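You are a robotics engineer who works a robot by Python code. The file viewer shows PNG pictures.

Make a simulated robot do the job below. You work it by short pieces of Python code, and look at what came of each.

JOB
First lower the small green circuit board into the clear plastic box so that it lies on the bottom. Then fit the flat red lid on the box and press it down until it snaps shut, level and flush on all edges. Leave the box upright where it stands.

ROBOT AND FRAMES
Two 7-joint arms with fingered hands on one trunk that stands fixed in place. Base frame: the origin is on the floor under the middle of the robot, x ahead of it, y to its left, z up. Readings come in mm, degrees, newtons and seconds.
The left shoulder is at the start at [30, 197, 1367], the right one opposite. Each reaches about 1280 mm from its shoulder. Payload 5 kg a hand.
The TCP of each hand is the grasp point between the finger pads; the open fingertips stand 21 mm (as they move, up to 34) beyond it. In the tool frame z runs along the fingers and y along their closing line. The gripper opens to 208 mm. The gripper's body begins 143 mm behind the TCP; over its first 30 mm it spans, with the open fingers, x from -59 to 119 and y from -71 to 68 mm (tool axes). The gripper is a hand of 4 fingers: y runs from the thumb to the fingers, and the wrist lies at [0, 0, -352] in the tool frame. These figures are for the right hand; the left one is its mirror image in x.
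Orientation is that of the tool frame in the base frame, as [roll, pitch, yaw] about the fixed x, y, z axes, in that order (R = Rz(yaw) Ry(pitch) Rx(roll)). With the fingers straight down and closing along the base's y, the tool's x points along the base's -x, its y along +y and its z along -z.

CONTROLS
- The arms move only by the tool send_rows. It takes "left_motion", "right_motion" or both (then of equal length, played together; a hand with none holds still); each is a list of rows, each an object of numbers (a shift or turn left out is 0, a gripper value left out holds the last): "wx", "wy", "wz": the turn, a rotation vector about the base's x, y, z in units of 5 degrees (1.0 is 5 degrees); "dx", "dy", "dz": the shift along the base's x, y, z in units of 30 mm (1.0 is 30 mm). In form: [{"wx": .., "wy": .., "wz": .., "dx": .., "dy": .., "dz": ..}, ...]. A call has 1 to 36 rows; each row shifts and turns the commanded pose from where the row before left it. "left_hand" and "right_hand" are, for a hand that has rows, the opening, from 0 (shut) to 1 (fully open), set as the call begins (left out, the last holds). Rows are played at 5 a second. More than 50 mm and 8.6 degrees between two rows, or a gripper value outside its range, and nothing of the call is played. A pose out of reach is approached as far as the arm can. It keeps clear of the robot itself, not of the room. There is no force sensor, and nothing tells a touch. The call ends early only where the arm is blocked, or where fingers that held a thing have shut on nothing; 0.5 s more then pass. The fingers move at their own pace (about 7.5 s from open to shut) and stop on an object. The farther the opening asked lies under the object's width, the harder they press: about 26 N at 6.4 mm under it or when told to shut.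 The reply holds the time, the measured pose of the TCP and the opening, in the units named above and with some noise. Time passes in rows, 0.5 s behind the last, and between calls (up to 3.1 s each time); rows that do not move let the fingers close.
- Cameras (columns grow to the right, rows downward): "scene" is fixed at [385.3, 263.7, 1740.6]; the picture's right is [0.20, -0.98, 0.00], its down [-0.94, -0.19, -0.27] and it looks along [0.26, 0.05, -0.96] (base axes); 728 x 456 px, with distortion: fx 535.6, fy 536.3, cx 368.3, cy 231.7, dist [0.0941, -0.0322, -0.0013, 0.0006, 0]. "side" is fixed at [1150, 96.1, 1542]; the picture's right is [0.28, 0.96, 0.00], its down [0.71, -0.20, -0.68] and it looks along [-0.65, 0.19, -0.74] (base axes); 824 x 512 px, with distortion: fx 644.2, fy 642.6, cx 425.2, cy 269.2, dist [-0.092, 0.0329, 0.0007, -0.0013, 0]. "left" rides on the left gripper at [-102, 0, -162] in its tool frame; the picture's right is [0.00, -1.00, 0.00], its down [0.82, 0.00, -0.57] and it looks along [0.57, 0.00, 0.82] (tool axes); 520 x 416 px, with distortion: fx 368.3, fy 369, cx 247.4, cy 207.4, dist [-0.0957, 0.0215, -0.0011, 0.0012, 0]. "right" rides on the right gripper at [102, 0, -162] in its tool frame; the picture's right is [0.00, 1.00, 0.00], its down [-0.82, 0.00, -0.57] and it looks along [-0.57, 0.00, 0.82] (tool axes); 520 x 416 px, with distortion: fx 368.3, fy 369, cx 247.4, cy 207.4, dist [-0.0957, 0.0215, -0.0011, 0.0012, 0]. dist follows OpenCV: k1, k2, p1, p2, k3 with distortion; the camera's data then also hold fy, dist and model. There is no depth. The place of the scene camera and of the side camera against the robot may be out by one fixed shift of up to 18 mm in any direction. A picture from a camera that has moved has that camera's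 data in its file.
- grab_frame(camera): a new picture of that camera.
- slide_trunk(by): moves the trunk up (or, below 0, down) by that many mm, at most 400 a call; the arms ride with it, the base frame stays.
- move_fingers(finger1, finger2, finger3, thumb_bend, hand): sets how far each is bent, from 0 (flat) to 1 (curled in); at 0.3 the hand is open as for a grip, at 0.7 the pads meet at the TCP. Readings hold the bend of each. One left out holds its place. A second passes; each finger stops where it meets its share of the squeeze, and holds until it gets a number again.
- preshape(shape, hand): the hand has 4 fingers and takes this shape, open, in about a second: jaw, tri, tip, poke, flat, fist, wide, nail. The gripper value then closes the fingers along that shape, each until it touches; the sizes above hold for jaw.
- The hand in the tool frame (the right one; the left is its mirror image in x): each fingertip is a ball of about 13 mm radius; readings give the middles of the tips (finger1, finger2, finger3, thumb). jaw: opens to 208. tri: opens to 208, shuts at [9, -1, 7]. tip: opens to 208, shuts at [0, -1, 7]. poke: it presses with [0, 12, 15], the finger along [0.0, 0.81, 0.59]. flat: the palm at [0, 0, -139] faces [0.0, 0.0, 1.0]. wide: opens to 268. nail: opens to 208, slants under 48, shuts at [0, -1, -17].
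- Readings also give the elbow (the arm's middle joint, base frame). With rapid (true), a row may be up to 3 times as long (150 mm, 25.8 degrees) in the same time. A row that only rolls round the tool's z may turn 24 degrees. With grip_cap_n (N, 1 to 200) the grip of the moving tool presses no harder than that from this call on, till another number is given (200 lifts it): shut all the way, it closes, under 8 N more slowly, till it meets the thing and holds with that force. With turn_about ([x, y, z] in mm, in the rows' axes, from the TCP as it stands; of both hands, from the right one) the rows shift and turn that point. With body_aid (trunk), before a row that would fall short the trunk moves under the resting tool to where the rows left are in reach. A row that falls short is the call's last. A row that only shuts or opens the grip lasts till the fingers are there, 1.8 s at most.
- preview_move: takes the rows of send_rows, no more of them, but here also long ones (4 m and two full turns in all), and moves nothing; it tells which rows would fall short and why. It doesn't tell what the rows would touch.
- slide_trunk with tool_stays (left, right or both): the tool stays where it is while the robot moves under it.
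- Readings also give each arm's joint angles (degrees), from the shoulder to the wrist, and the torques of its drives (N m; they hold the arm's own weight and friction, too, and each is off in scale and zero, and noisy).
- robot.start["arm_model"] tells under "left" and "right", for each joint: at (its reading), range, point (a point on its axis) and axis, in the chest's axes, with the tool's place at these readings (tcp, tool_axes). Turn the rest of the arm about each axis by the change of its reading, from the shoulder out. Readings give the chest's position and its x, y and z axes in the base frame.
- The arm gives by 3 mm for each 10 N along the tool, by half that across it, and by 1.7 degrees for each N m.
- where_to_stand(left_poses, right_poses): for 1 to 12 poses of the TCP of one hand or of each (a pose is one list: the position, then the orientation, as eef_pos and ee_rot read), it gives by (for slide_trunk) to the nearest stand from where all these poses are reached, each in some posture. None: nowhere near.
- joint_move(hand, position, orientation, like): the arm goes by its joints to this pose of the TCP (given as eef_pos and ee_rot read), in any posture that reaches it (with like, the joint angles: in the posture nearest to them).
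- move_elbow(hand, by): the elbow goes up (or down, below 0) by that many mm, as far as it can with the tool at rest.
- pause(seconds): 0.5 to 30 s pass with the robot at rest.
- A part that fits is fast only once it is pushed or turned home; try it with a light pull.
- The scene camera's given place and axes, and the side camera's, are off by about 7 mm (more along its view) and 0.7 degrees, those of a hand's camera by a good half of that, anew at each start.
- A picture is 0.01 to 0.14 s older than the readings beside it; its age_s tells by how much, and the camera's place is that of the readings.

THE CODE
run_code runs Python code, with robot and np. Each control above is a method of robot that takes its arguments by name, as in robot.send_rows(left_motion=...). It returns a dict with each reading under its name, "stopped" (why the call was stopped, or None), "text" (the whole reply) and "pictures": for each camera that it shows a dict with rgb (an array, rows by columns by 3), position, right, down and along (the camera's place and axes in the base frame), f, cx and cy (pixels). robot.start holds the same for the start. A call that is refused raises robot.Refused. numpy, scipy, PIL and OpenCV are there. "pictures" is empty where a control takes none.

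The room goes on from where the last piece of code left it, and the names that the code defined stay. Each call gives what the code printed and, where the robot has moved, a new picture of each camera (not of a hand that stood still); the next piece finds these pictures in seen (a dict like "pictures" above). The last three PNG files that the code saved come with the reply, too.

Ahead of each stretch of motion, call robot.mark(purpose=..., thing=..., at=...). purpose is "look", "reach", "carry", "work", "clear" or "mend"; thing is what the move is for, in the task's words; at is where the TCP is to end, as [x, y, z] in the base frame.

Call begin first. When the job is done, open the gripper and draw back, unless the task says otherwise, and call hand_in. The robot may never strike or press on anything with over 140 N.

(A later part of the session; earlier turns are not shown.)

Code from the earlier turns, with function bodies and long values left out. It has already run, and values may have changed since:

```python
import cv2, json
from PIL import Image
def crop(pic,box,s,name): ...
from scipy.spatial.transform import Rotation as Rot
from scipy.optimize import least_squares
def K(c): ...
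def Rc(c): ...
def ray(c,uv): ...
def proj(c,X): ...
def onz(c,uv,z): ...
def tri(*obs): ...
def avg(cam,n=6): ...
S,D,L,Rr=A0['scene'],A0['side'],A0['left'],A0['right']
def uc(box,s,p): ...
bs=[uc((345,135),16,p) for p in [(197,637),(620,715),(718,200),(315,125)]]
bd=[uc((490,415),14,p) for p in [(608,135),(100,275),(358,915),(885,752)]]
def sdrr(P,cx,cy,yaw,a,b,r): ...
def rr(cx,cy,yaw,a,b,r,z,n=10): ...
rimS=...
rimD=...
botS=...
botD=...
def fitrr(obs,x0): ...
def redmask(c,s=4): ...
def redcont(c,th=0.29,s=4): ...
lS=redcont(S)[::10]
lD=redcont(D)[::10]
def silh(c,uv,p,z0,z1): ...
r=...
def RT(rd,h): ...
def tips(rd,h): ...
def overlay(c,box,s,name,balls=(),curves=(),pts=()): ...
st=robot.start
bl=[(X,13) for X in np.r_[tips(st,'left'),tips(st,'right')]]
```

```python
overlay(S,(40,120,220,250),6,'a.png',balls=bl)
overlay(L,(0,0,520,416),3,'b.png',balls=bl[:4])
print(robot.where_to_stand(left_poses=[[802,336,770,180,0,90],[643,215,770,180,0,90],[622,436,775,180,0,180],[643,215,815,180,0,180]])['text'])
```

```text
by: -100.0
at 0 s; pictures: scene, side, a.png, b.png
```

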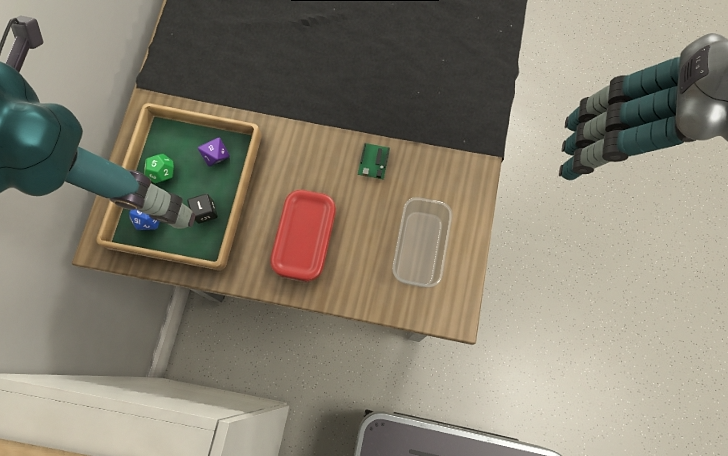

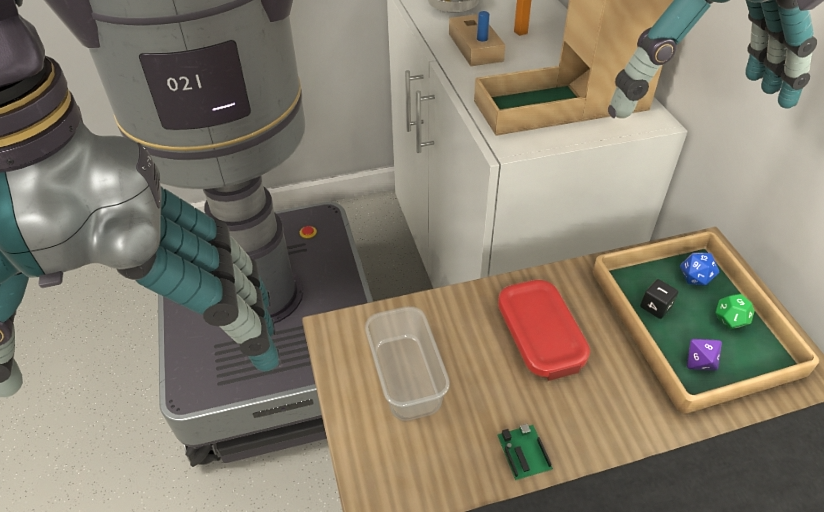

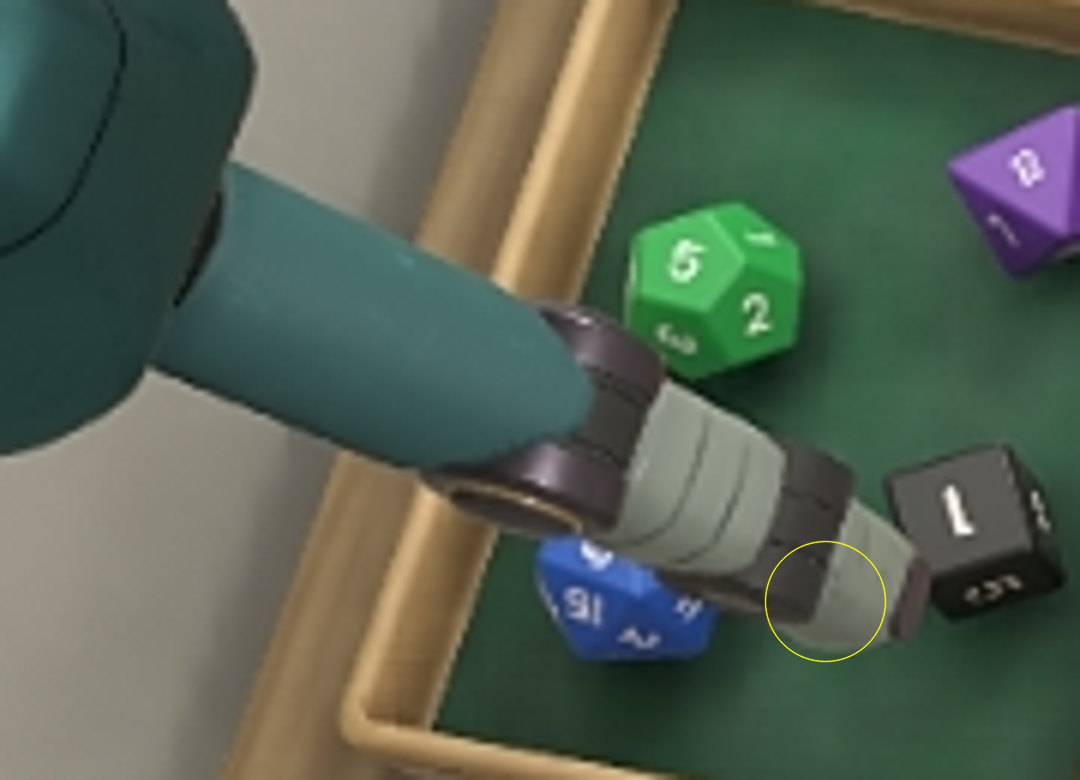

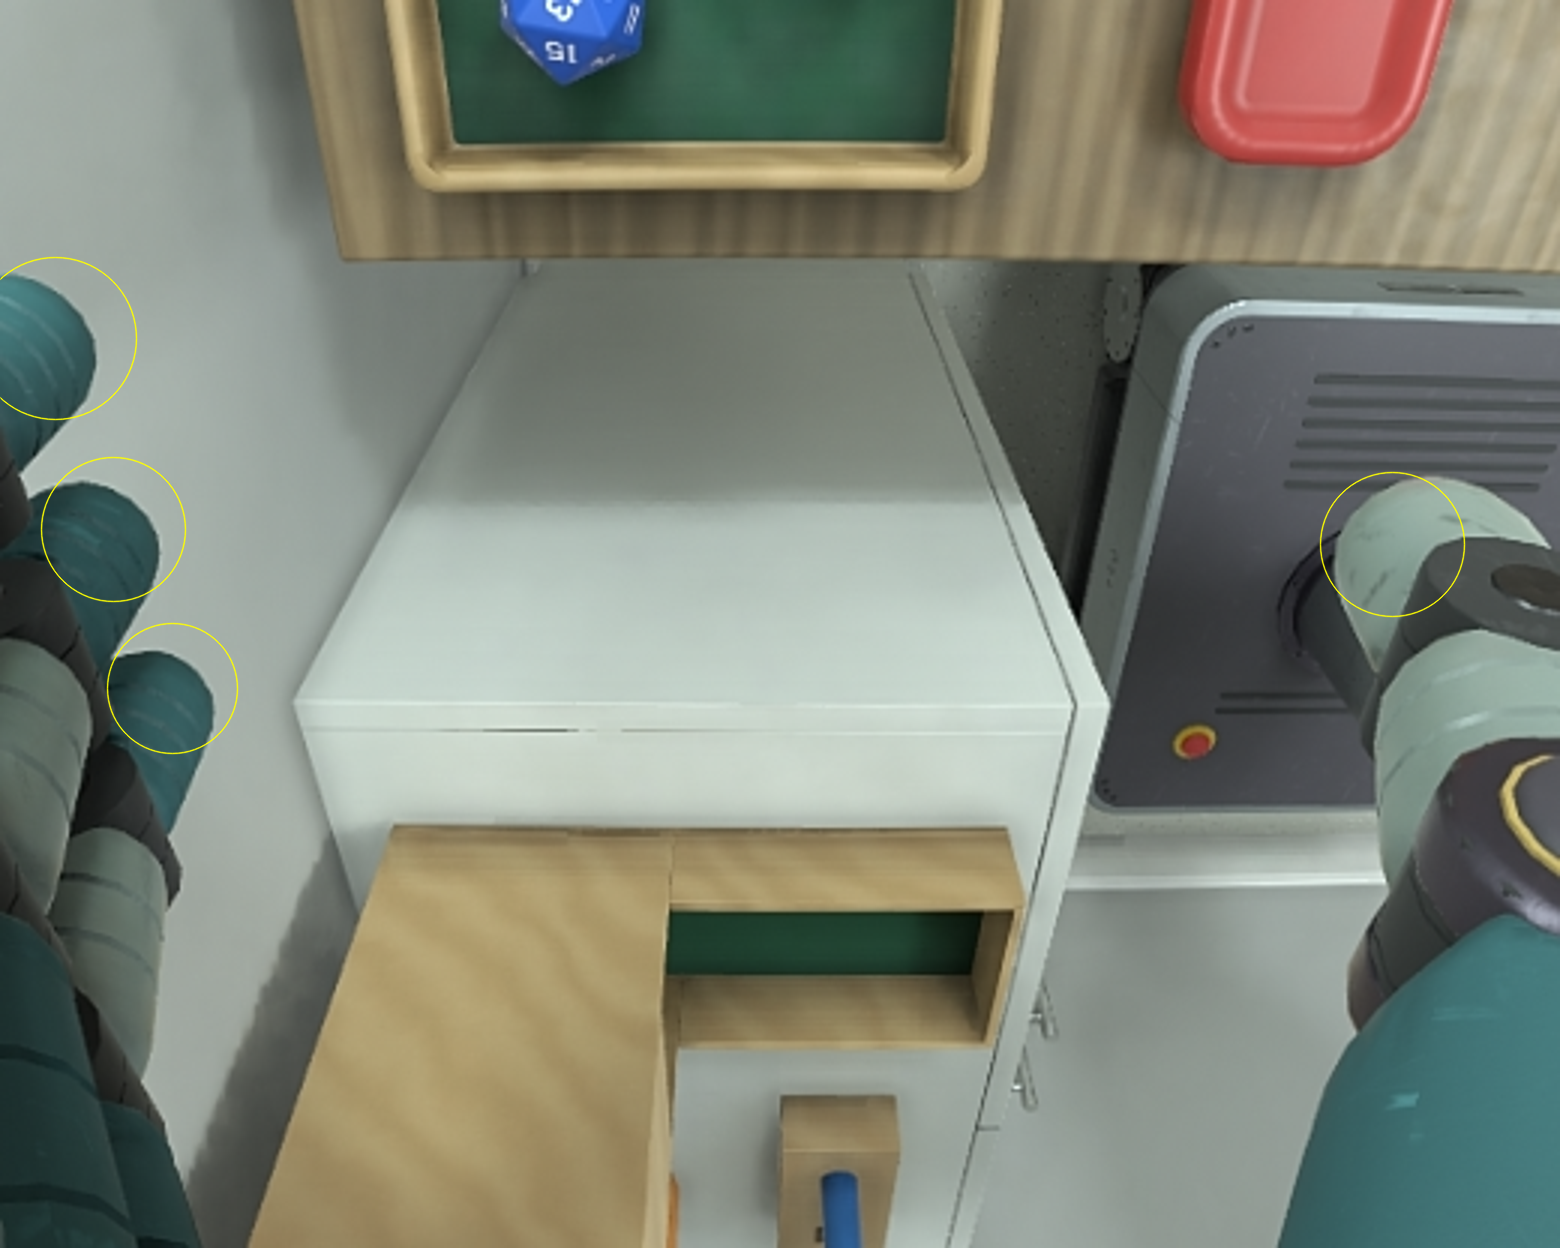

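```python
def Rm(e): return Rot.from_euler('xyz',e,degrees=True)
def mkrows(p0,r0,p1,r1,n=None,step=35,astep=7,ease=True):
    p0,p1=np.array(p0,float),np.array(p1,float)
    w=(r1*r0.inv()).as_rotvec(degrees=True); d=p1-p0
    if n is None: n=max(1,int(np.ceil(max(np.linalg.norm(d)/step,np.linalg.norm(w)/astep))))
    wt=np.ones(n)
    if ease and n>=4: wt=np.r_[0.4,0.75,np.ones(n-2),0.7,0.35]
    wt/=wt.sum()
    return [dict(dx=d[0]*k/30,dy=d[1]*k/30,dz=d[2]*k/30,wx=w[0]*k/5,wy=w[1]*k/5,wz=w[2]*k/5) for k in wt]
p0=st['left_eef_pos'];r0=Rm(st['left_ee_rot']);r90=Rm([180,0,90]);r180=Rm([180,0,180])
way=[([802,336,860],r90),([802,336,762],r90),([802,336,860],r90),([643,215,860],r90),([643,215,765],r90),([643,215,860],r90),([622,436,860],r180),([622,436,765],r180),([643,215,860],r180),([643,215,800],r180)]
rows=[];p,r_=p0,r0
for q,rq in way: rows+=mkrows(p,r_,q,rq,n=1);p,r_=q,rq
print(robot.preview_move(left_motion=rows)['text'])
```

```text
every row is in reach
left fingertips at the last pose, as now bent (base frame): [[677.0, 330.0, 796.0], [640.0, 330.0, 796.0], [603.0, 330.0, 796.0], [641.0, 93.0, 797.0]]
at 0 s; pictures: scene, side
```

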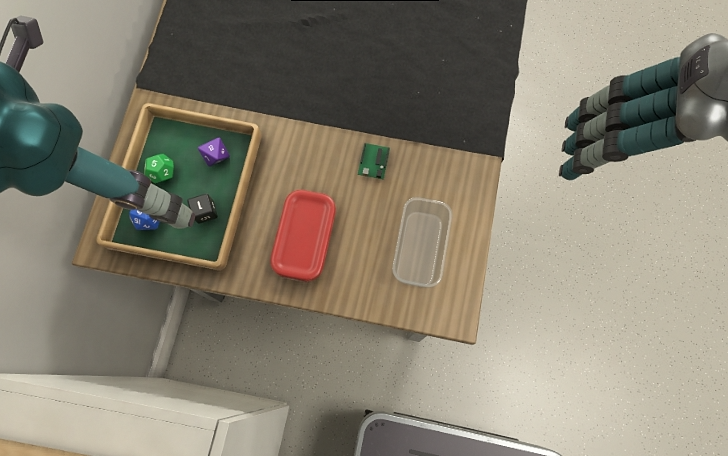

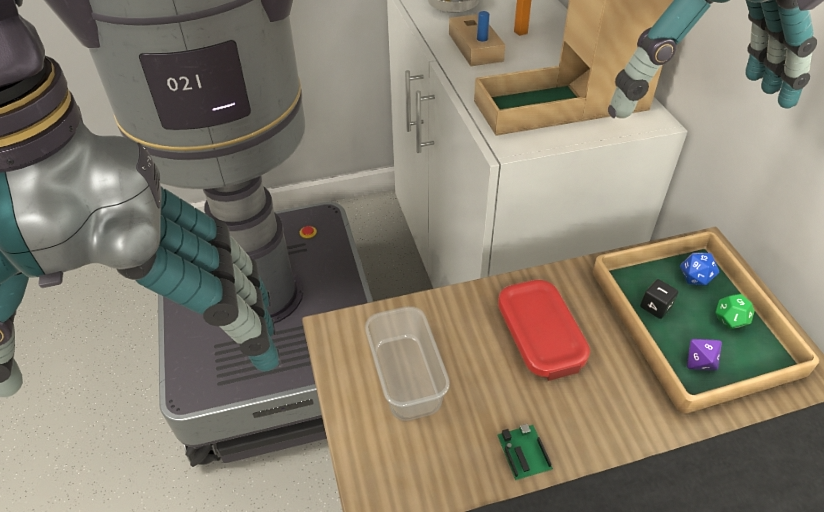

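```python
LOG=[]
cmd={'p':np.array(st['left_eef_pos'],float),'r':Rm(st['left_ee_rot'])}
def show(rd):
    for k in ['stopped','time_s','left_eef_pos','left_ee_rot','left_width','left_bend','left_fingertips','left_joint angles','left_joint torques','chest position']:
        print(k,rd.get(k))
def send(rows,**kw):
    rd=robot.send_rows(left_motion=rows,**kw)
    for w in rows:
        cmd['p']=cmd['p']+30*np.array([w.get('dx',0),w.get('dy',0),w.get('dz',0)])
        cmd['r']=Rot.from_rotvec(5*np.array([w.get('wx',0),w.get('wy',0),w.get('wz',0)]),degrees=True)*cmd['r']
    LOG.append((cmd['p'].copy(),rd)); print('cmd',cmd['p']); show(rd); return rd
def go(p,r=None,n=None,step=35,astep=7,hold=0,**kw):
    r=cmd['r'] if r is None else r
    return send(mkrows(cmd['p'],cmd['r'],p,r,n=n,step=step,astep=astep)+[{'dx':0}]*hold,**kw)
robot.mark(purpose='reach',thing='small green circuit board',at=[775,345,768])
rd=robot.preshape(shape='tip',hand='left');show(rd)
rd=go([775,345,860],r90,step=32,left_hand=32/208)
print(rd['text'])
```

```text
stopped None
time_s 0.9
left_eef_pos [535.4, 665.1, 1078.7]
left_ee_rot [-179.8, -0.1, 179.9]
left_width 208.0
left_bend [0.01, 0.3, 0.01, 0.22]
left_fingertips [[-37.0, 162.5, -19.3], [-0.8, 117.0, 7.2], [36.9, 163.3, -19.3], [0.4, -120.5, 6.5]]
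left_joint angles [26.2, 26.6, -18.0, 94.9, -9.5, 46.5, 54.3]
left_joint torques [-12.34, -43.29, 0.48, -20.65, -0.67, -0.6, 0.0]
chest position [4.8, 2.0, 1365.6]
cmd [775. 345. 860.]
stopped None
time_s 5.5
left_eef_pos [772.3, 343.6, 864.5]
left_ee_rot [179.8, 0.2, 90.4]
left_width 32.0
left_bend [0.0, 0.64, 0.0, 0.64]
left_fingertips [[-36.5, 163.7, -19.5], [-0.3, 28.6, 8.3], [36.7, 163.5, -20.2], [-0.2, -31.5, 6.4]]
left_joint angles [15.0, 58.7, 1.0, 79.2, -31.6, 40.9, 9.7]
left_joint torques [-18.1, -52.31, 6.38, -17.78, -0.43, -0.54, 0.02]
chest position [5.7, 1.3, 1365.2]
time_s: 5.5
left_eef_pos: [772.3, 343.6, 864.5]
left_ee_rot: [179.8, 0.2, 90.4]
left_width: 32.0
left_shape: tip
left_bend: [0.0, 0.64, 0.0, 0.64]
left_fingertips: [[-36.5, 163.7, -19.5], [-0.3, 28.6, 8.3], [36.7, 163.5, -20.2], [-0.2, -31.5, 6.4]]
left_joint angles: [15.0, 58.7, 1.0, 79.2, -31.6, 40.9, 9.7]
left_joint torques: [-18.1, -52.31, 6.38, -17.78, -0.43, -0.54, 0.02]
left_elbow: [448.1, 371.1, 1528.3]
right_eef_pos: [743.4, -61.5, 1055.2]
right_ee_rot: [-179.9, -0.1, -180.0]
right_width: 207.8
right_shape: jaw
right_bend: [0.3, 0.3, 0.3, 0.3]
right_fingertips: [[37.2, 115.7, 9.3], [0.2, 116.3, 8.6], [-36.7, 116.2, 9.5], [0.6, -118.9, 5.5]]
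right_joint angles: [-19.6, 48.9, -12.5, 88.1, -14.0, 48.2, -69.2]
right_joint torques: [-24.55, -42.26, 3.76, -11.45, -0.32, 0.05, -0.71]
right_elbow: [400.6, -181.4, 1675.2]
left joints allow a turn about the tool's z of: [200.0, -220.0]
trunk travel left (down, up): [-219.0, 271.0]
chest position: [5.7, 1.3, 1365.2]
chest axes: [[1.0, -0.0001, -0.0048], [0.0001, 1.0, -0.0011], [0.0048, 0.0011, 1.0]]
at 6 s; pictures: scene, left, side
```

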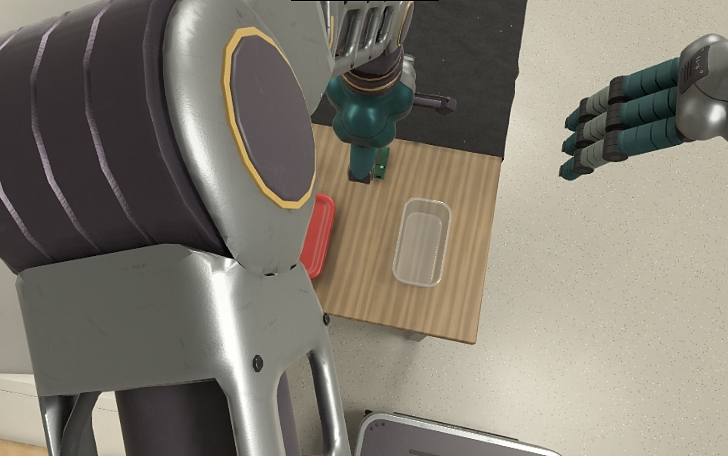

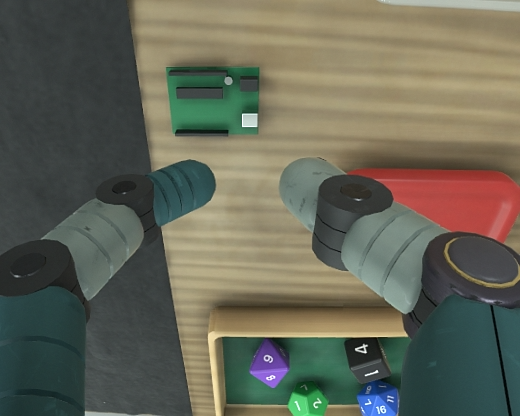

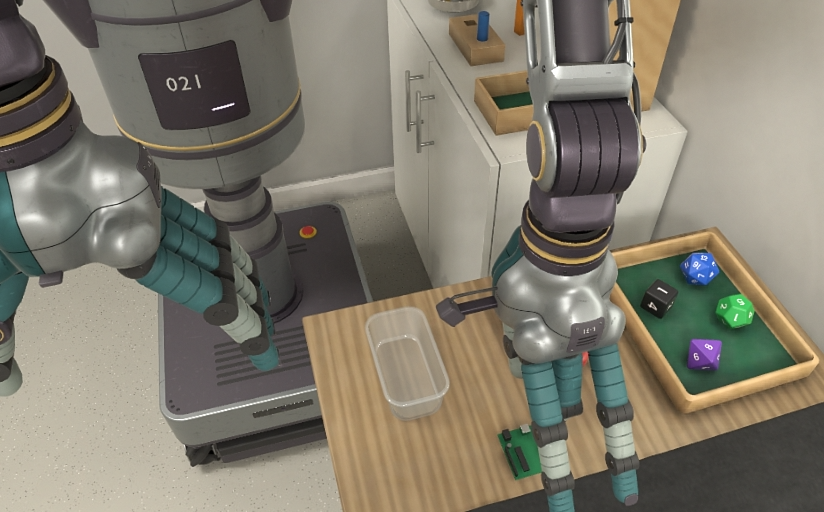

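```python
L1=avg('left',4);D1=avg('side',4);S1=avg('scene',4);rd1=rd
print({k:v for k,v in L1.items() if k not in('rgb','fr')})
R,t=RT(rd,'left');print('cam in tool',R.T@(L1['position']-t), Rc(L1)@R)
crop(L1,(155,55,275,150),10,'a.png')
overlay(L1,(130,130,370,260),5,'b.png',balls=[(tips(rd,'left')[1],13),(tips(rd,'left')[3],15)])
print(robot.preview_move(left_motion=[{'dx':0}])['text'],tips(rd,'left'))
```

```text
{'position': array([ 773.2,  241.7, 1026.9]), 'right': array([-1.  , -0.01, -0.01]), 'down': array([-0.01,  0.82,  0.57]), 'along': array([-0.  ,  0.57, -0.82]), 'f': 368.3, 'cx': 247.4, 'cy': 207.4, 'fy': 369.0, 'dist': array([-0.1 ,  0.02, -0.  ,  0.  ,  0.  ]), 'model': 'radial', 'age_s': 0.098}
cam in tool [-102.47    0.75 -162.04] [[-0.   -1.    0.  ]
 [ 0.82 -0.   -0.57]
 [ 0.57 -0.    0.82]]
every row is in reach
left fingertips at the last pose, as now bent (base frame): [[937.0, 306.0, 884.0], [802.0, 343.0, 855.0], [937.0, 380.0, 884.0], [742.0, 343.0, 857.0]] [[936.18 308.31 884.7 ]
 [800.93 343.47 856.3 ]
 [935.47 381.51 885.14]
 [740.82 343.16 857.99]]
at 6 s; pictures: scene, side, a.png, b.png
```

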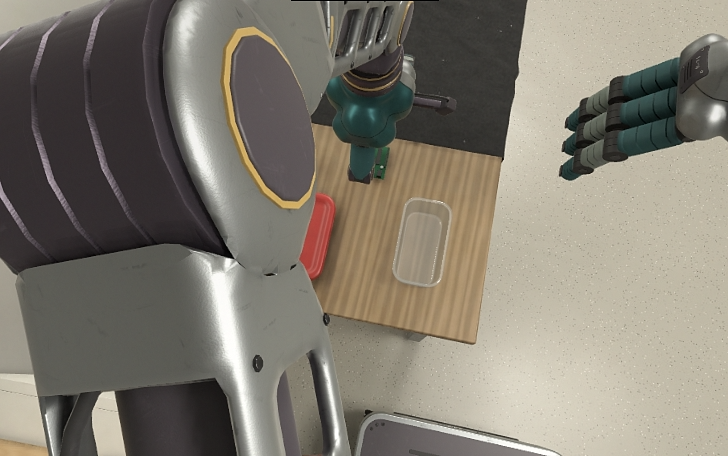

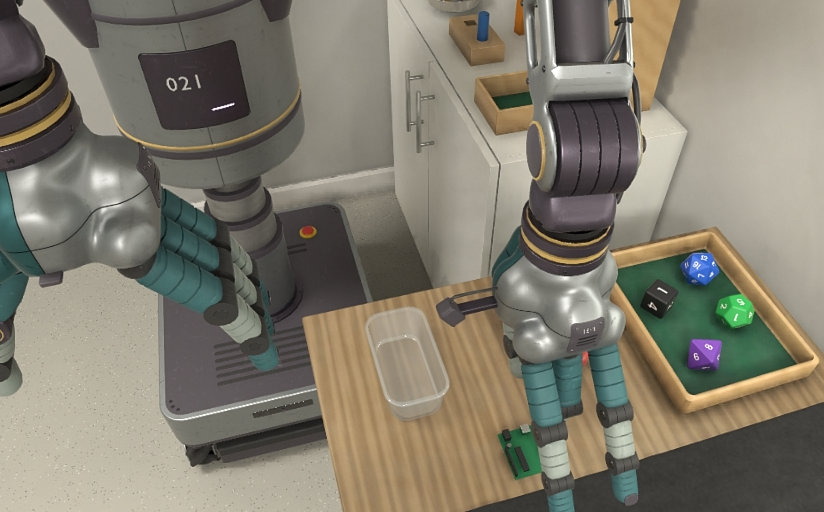

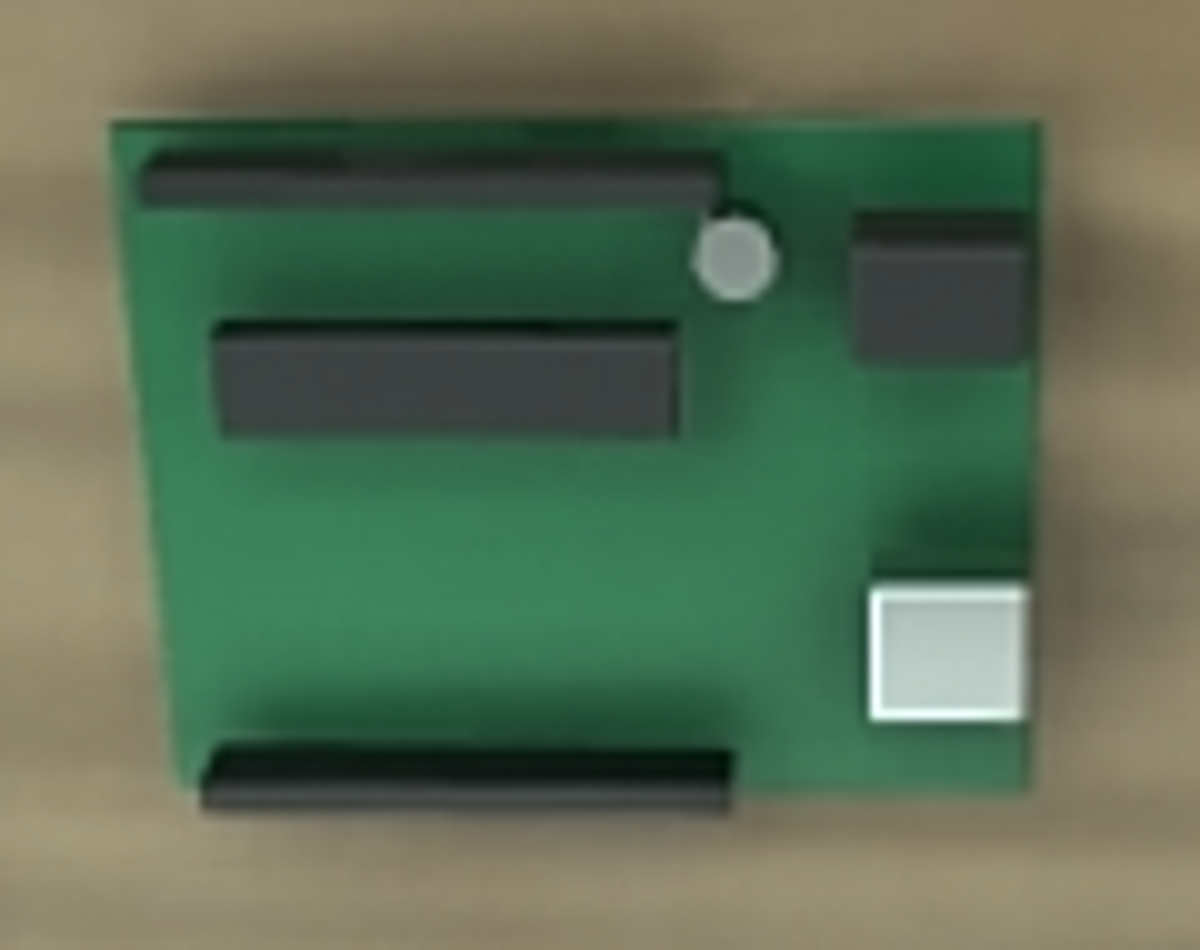

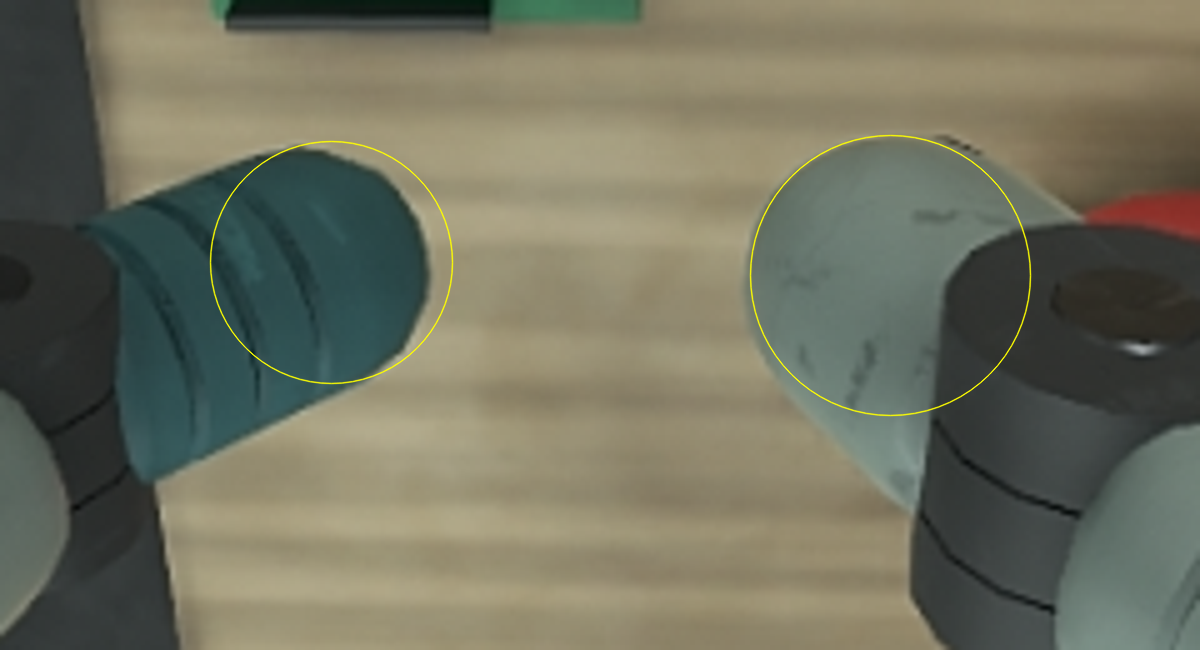

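```python
def toolcam(c,rd):
    R,t=RT(rd,'left');d=dict(c);d['position']=R.T@(c['position']-t)
    for k in['right','down','along']:d[k]=R.T@c[k]
    return d
TC=toolcam(L1,rd1)
def onx(c,uv,x):
    d=ray(c,uv);o=c['position'];return o+d*(x-o[0])/d[0]
for n,uv,x in [('f dist',(124,187),-14),('f mid',(28,264),-16),('t dist',(355,191),-17),('t mid',(483,262),-20)]: print(n,onx(TC,uv,x))
bl1=[uc((155,55),10,p) for p in [(1033,792),(1045,120),(108,120),(180,793)]]
for a,b,c_ in zip(bs,bd,bl1):
    print(tri((S,a),(L1,c_))[0],tri((D,b),(L1,c_))[0],tri((S,a),(D,b),(L1,c_)))
for z in [740,745,750,755]:
    Q=onz(L1,np.array(bl1),z);print(z,Q.mean(0),[round(np.linalg.norm(Q[i]-Q[(i+1)%4]),1) for i in range(4)])
usb1=np.array([uc((155,55),10,p) for p in [(868,585),(1028,585),(1026,722),(868,722)]])
print(onz(L1,usb1,755))
# tray corner, die as common features of the two hand views
crop(L1,(200,160,520,416),4,'a.png')
```

```text
f dist [-14.    57.57 -19.14]
f mid [-16.    76.49 -72.81]
t dist [-17.   -46.46 -26.47]
t mid [-20.   -78.24 -75.07]
[765.57 362.12 749.52] [764.94 363.91 740.95] (array([766.57, 362.55, 745.6 ]), [array([0.2, 0.6]), array([ 0.5, -0.8]), array([-2. , -0.5])])
[765.86 308.96 749.95] [765.24 309.82 740.43] (array([766.88, 309.05, 745.32]), [array([0.3, 0.6]), array([ 0.7, -0.7]), array([-2. , -0.4])])
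[835.35 309.74 749.09] [835.87 309.55 742.76] (array([836.66, 309.63, 745.06]), [array([0.4, 0.7]), array([ 1. , -0.4]), array([-1.6, -0.2])])
[834.21 361.39 752.22] [835.32 363.11 744.52] (array([836.05, 362.19, 747.25]), [array([-0.1,  0.5]), array([ 0.5, -0.6]), array([-1.8, -0.9])])
740 [800.69 338.27 740.  ] [np.float64(54.8), np.float64(71.3), np.float64(55.2), np.float64(71.5)]
745 [800.21 336.59 745.  ] [np.float64(53.8), np.float64(70.1), np.float64(54.2), np.float64(70.3)]
750 [799.73 334.91 750.  ] [np.float64(52.8), np.float64(68.8), np.float64(53.2), np.float64(69.0)]
755 [799.25 333.22 755.  ] [np.float64(51.9), np.float64(67.6), np.float64(52.3), np.float64(67.8)]
[[778.25 342.03 755.  ]
 [765.99 341.87 755.  ]
 [765.86 353.03 755.  ]
 [778.22 353.19 755.  ]]
at 6 s; pictures: a.png
```

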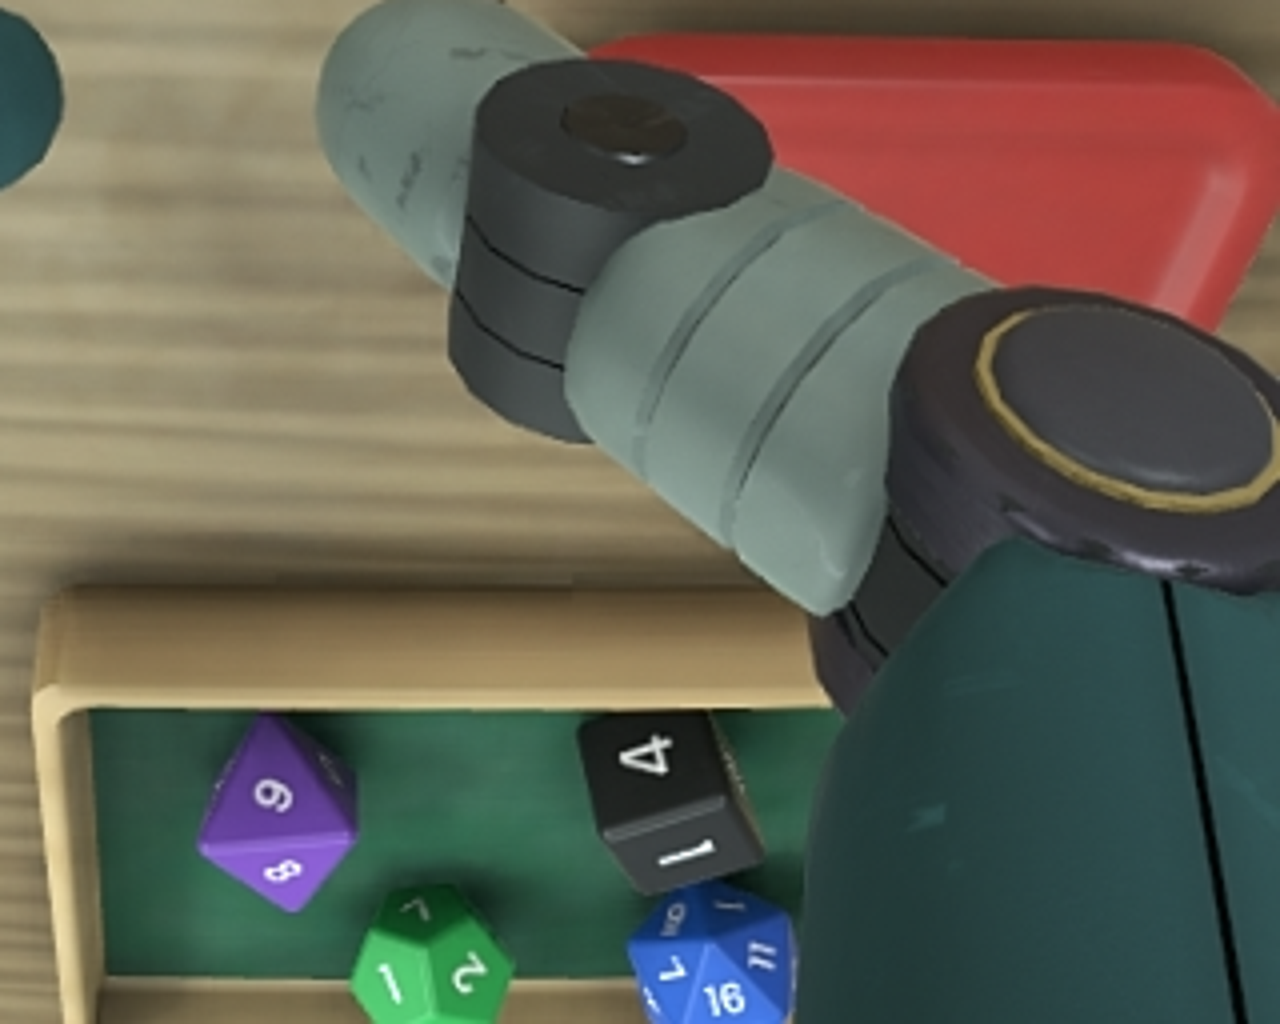

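```python
crop(L,(0,80,90,280),6,'a.png')
crop(L,(430,150,520,240),10,'b.png')
crop(L1,(140,145,340,240),7,'c.png')
```

```text
at 6 s; pictures: a.png, b.png, c.png
```

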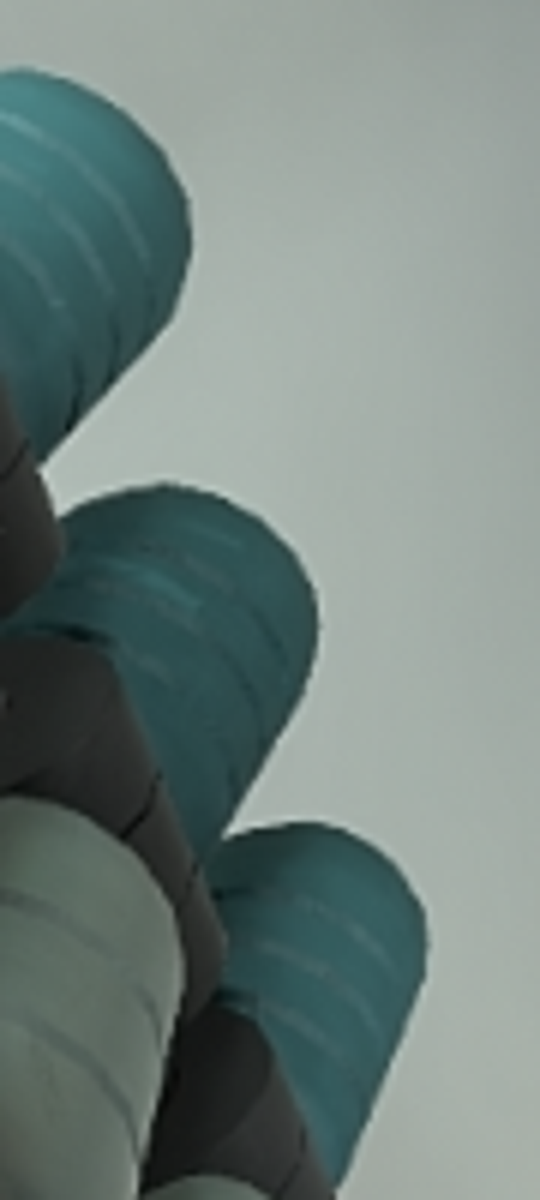

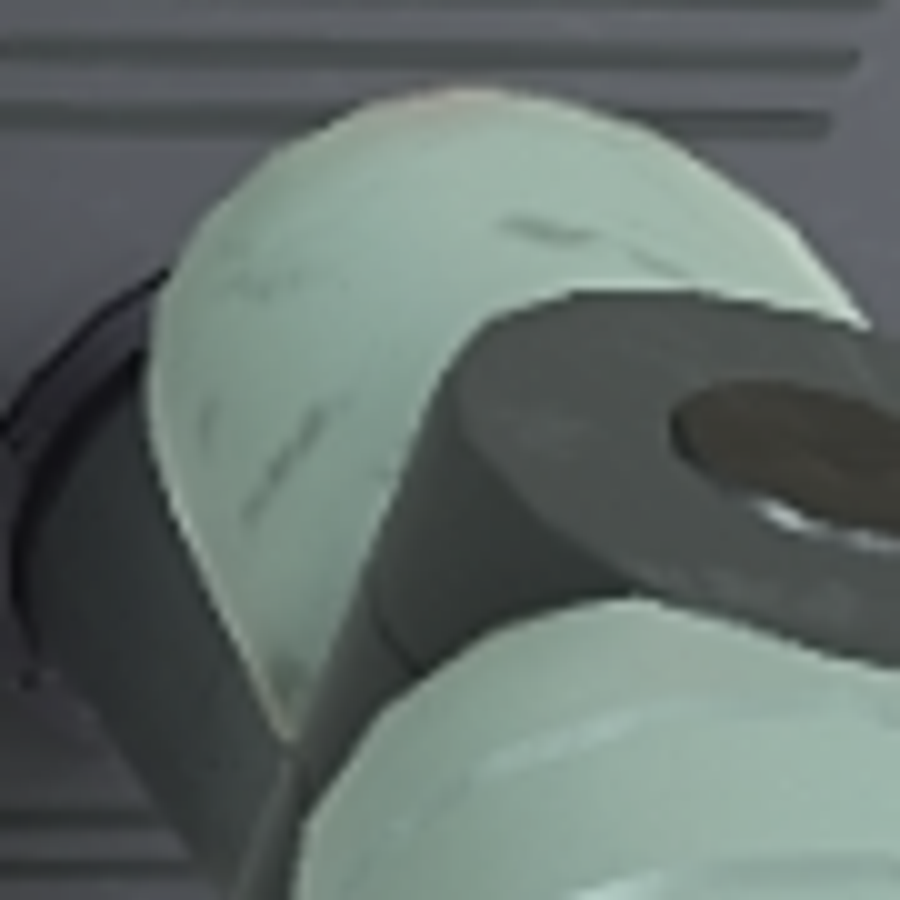

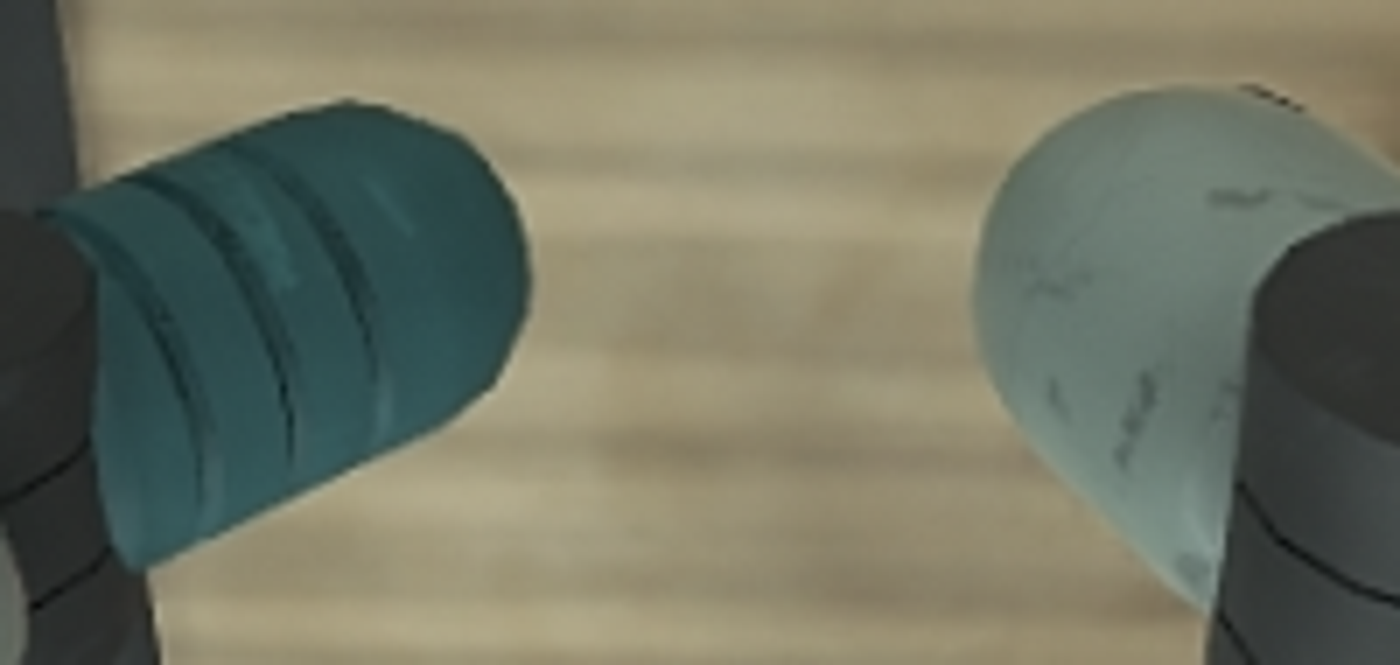

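```python
TC0=dict(L1);TC0['position']=np.array([-102.,0,-162.]);a_=np.arctan2(0.572,0.820)
TC0['right']=np.array([0,-1.,0]);TC0['down']=np.array([np.cos(a_),0,-np.sin(a_)]);TC0['along']=np.array([np.sin(a_),0,np.cos(a_)])
def pert(c,e):
    d=dict(c);M=Rc(c);d['position']=c['position']+np.array(e[:3])@M
    M2=Rot.from_rotvec(e[3:6],degrees=True).as_matrix().T@M
    d['right'],d['down'],d['along']=M2;return d
U=lambda b,s,ps:np.array([uc(b,s,p) for p in ps])
sil=[([-37,116.6,8],0,U((0,80),6,[(25,68),(75,82),(125,112),(165,160),(190,215),(190,270)])),
([0,116.8,7.8],0,U((0,80),6,[(165,483),(215,494),(265,525),(300,568),(318,615),(314,665)])),
([37,116.8,7.8],0,U((0,80),6,[(300,821),(345,830),(385,857),(415,895),(428,940),(423,985)])),
([0,-119.5,6.2],1,U((430,150),10,[(470,88),(390,97),(310,135),(240,182),(185,245),(152,320),(147,400)])),
([0,28.8,8.2],0,U((140,145),7,[(350,100),(410,114),(465,138),(505,190),(528,250),(530,310),(500,378)])),
([0,-31.3,6.3],1,U((140,145),7,[(1190,85),(1120,95),(1060,124),(1010,172),(980,235),(972,300),(988,370)]))]
def silres(e,rad):
    c=pert(TC0,e);out=[]
    for X,k,uv in sil:
        d=ray(c,uv);v=np.array(X)-c['position']
        out.append(np.linalg.norm(np.cross(d,v),axis=1)-rad[k])
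    return np.concatenate(out)
pri=np.array([4,4,8,.4,.4,.4])
r=least_squares(lambda p:np.r_[silres(p[:6],p[6:])/0.5,p[:6]/pri],np.r_[np.zeros(6),13,15])
print(r.x,np.sqrt(np.diag(np.linalg.inv(r.jac.T@r.jac))));print(silres(r.x[:6],r.x[6:]))
crop(S,(115,125,245,245),8,'a.png')
crop(D,(630,240,770,385),7,'b.png')
crop(L1,(240,330,410,416),8,'c.png')
```

```text
[ 1.42 -2.35  9.65 -0.15 -0.25 -0.17 12.88 14.95] [0.83 1.02 0.47 0.3  0.19 0.12 0.32 0.36]
[-0.1  -0.08 -0.06 -0.2   0.04 -0.01  0.11  0.08 -0.06 -0.07  0.13 -0.    0.17  0.28  0.04  0.04  0.01 -0.08  0.15  0.16 -0.25 -0.16 -0.02  0.05 -0.08 -0.02
 -0.32  0.1  -0.16 -0.04  0.16  0.05  0.   -0.04  0.01  0.11  0.07  0.04 -0.05]
at 6 s; pictures: a.png, b.png, c.png
```

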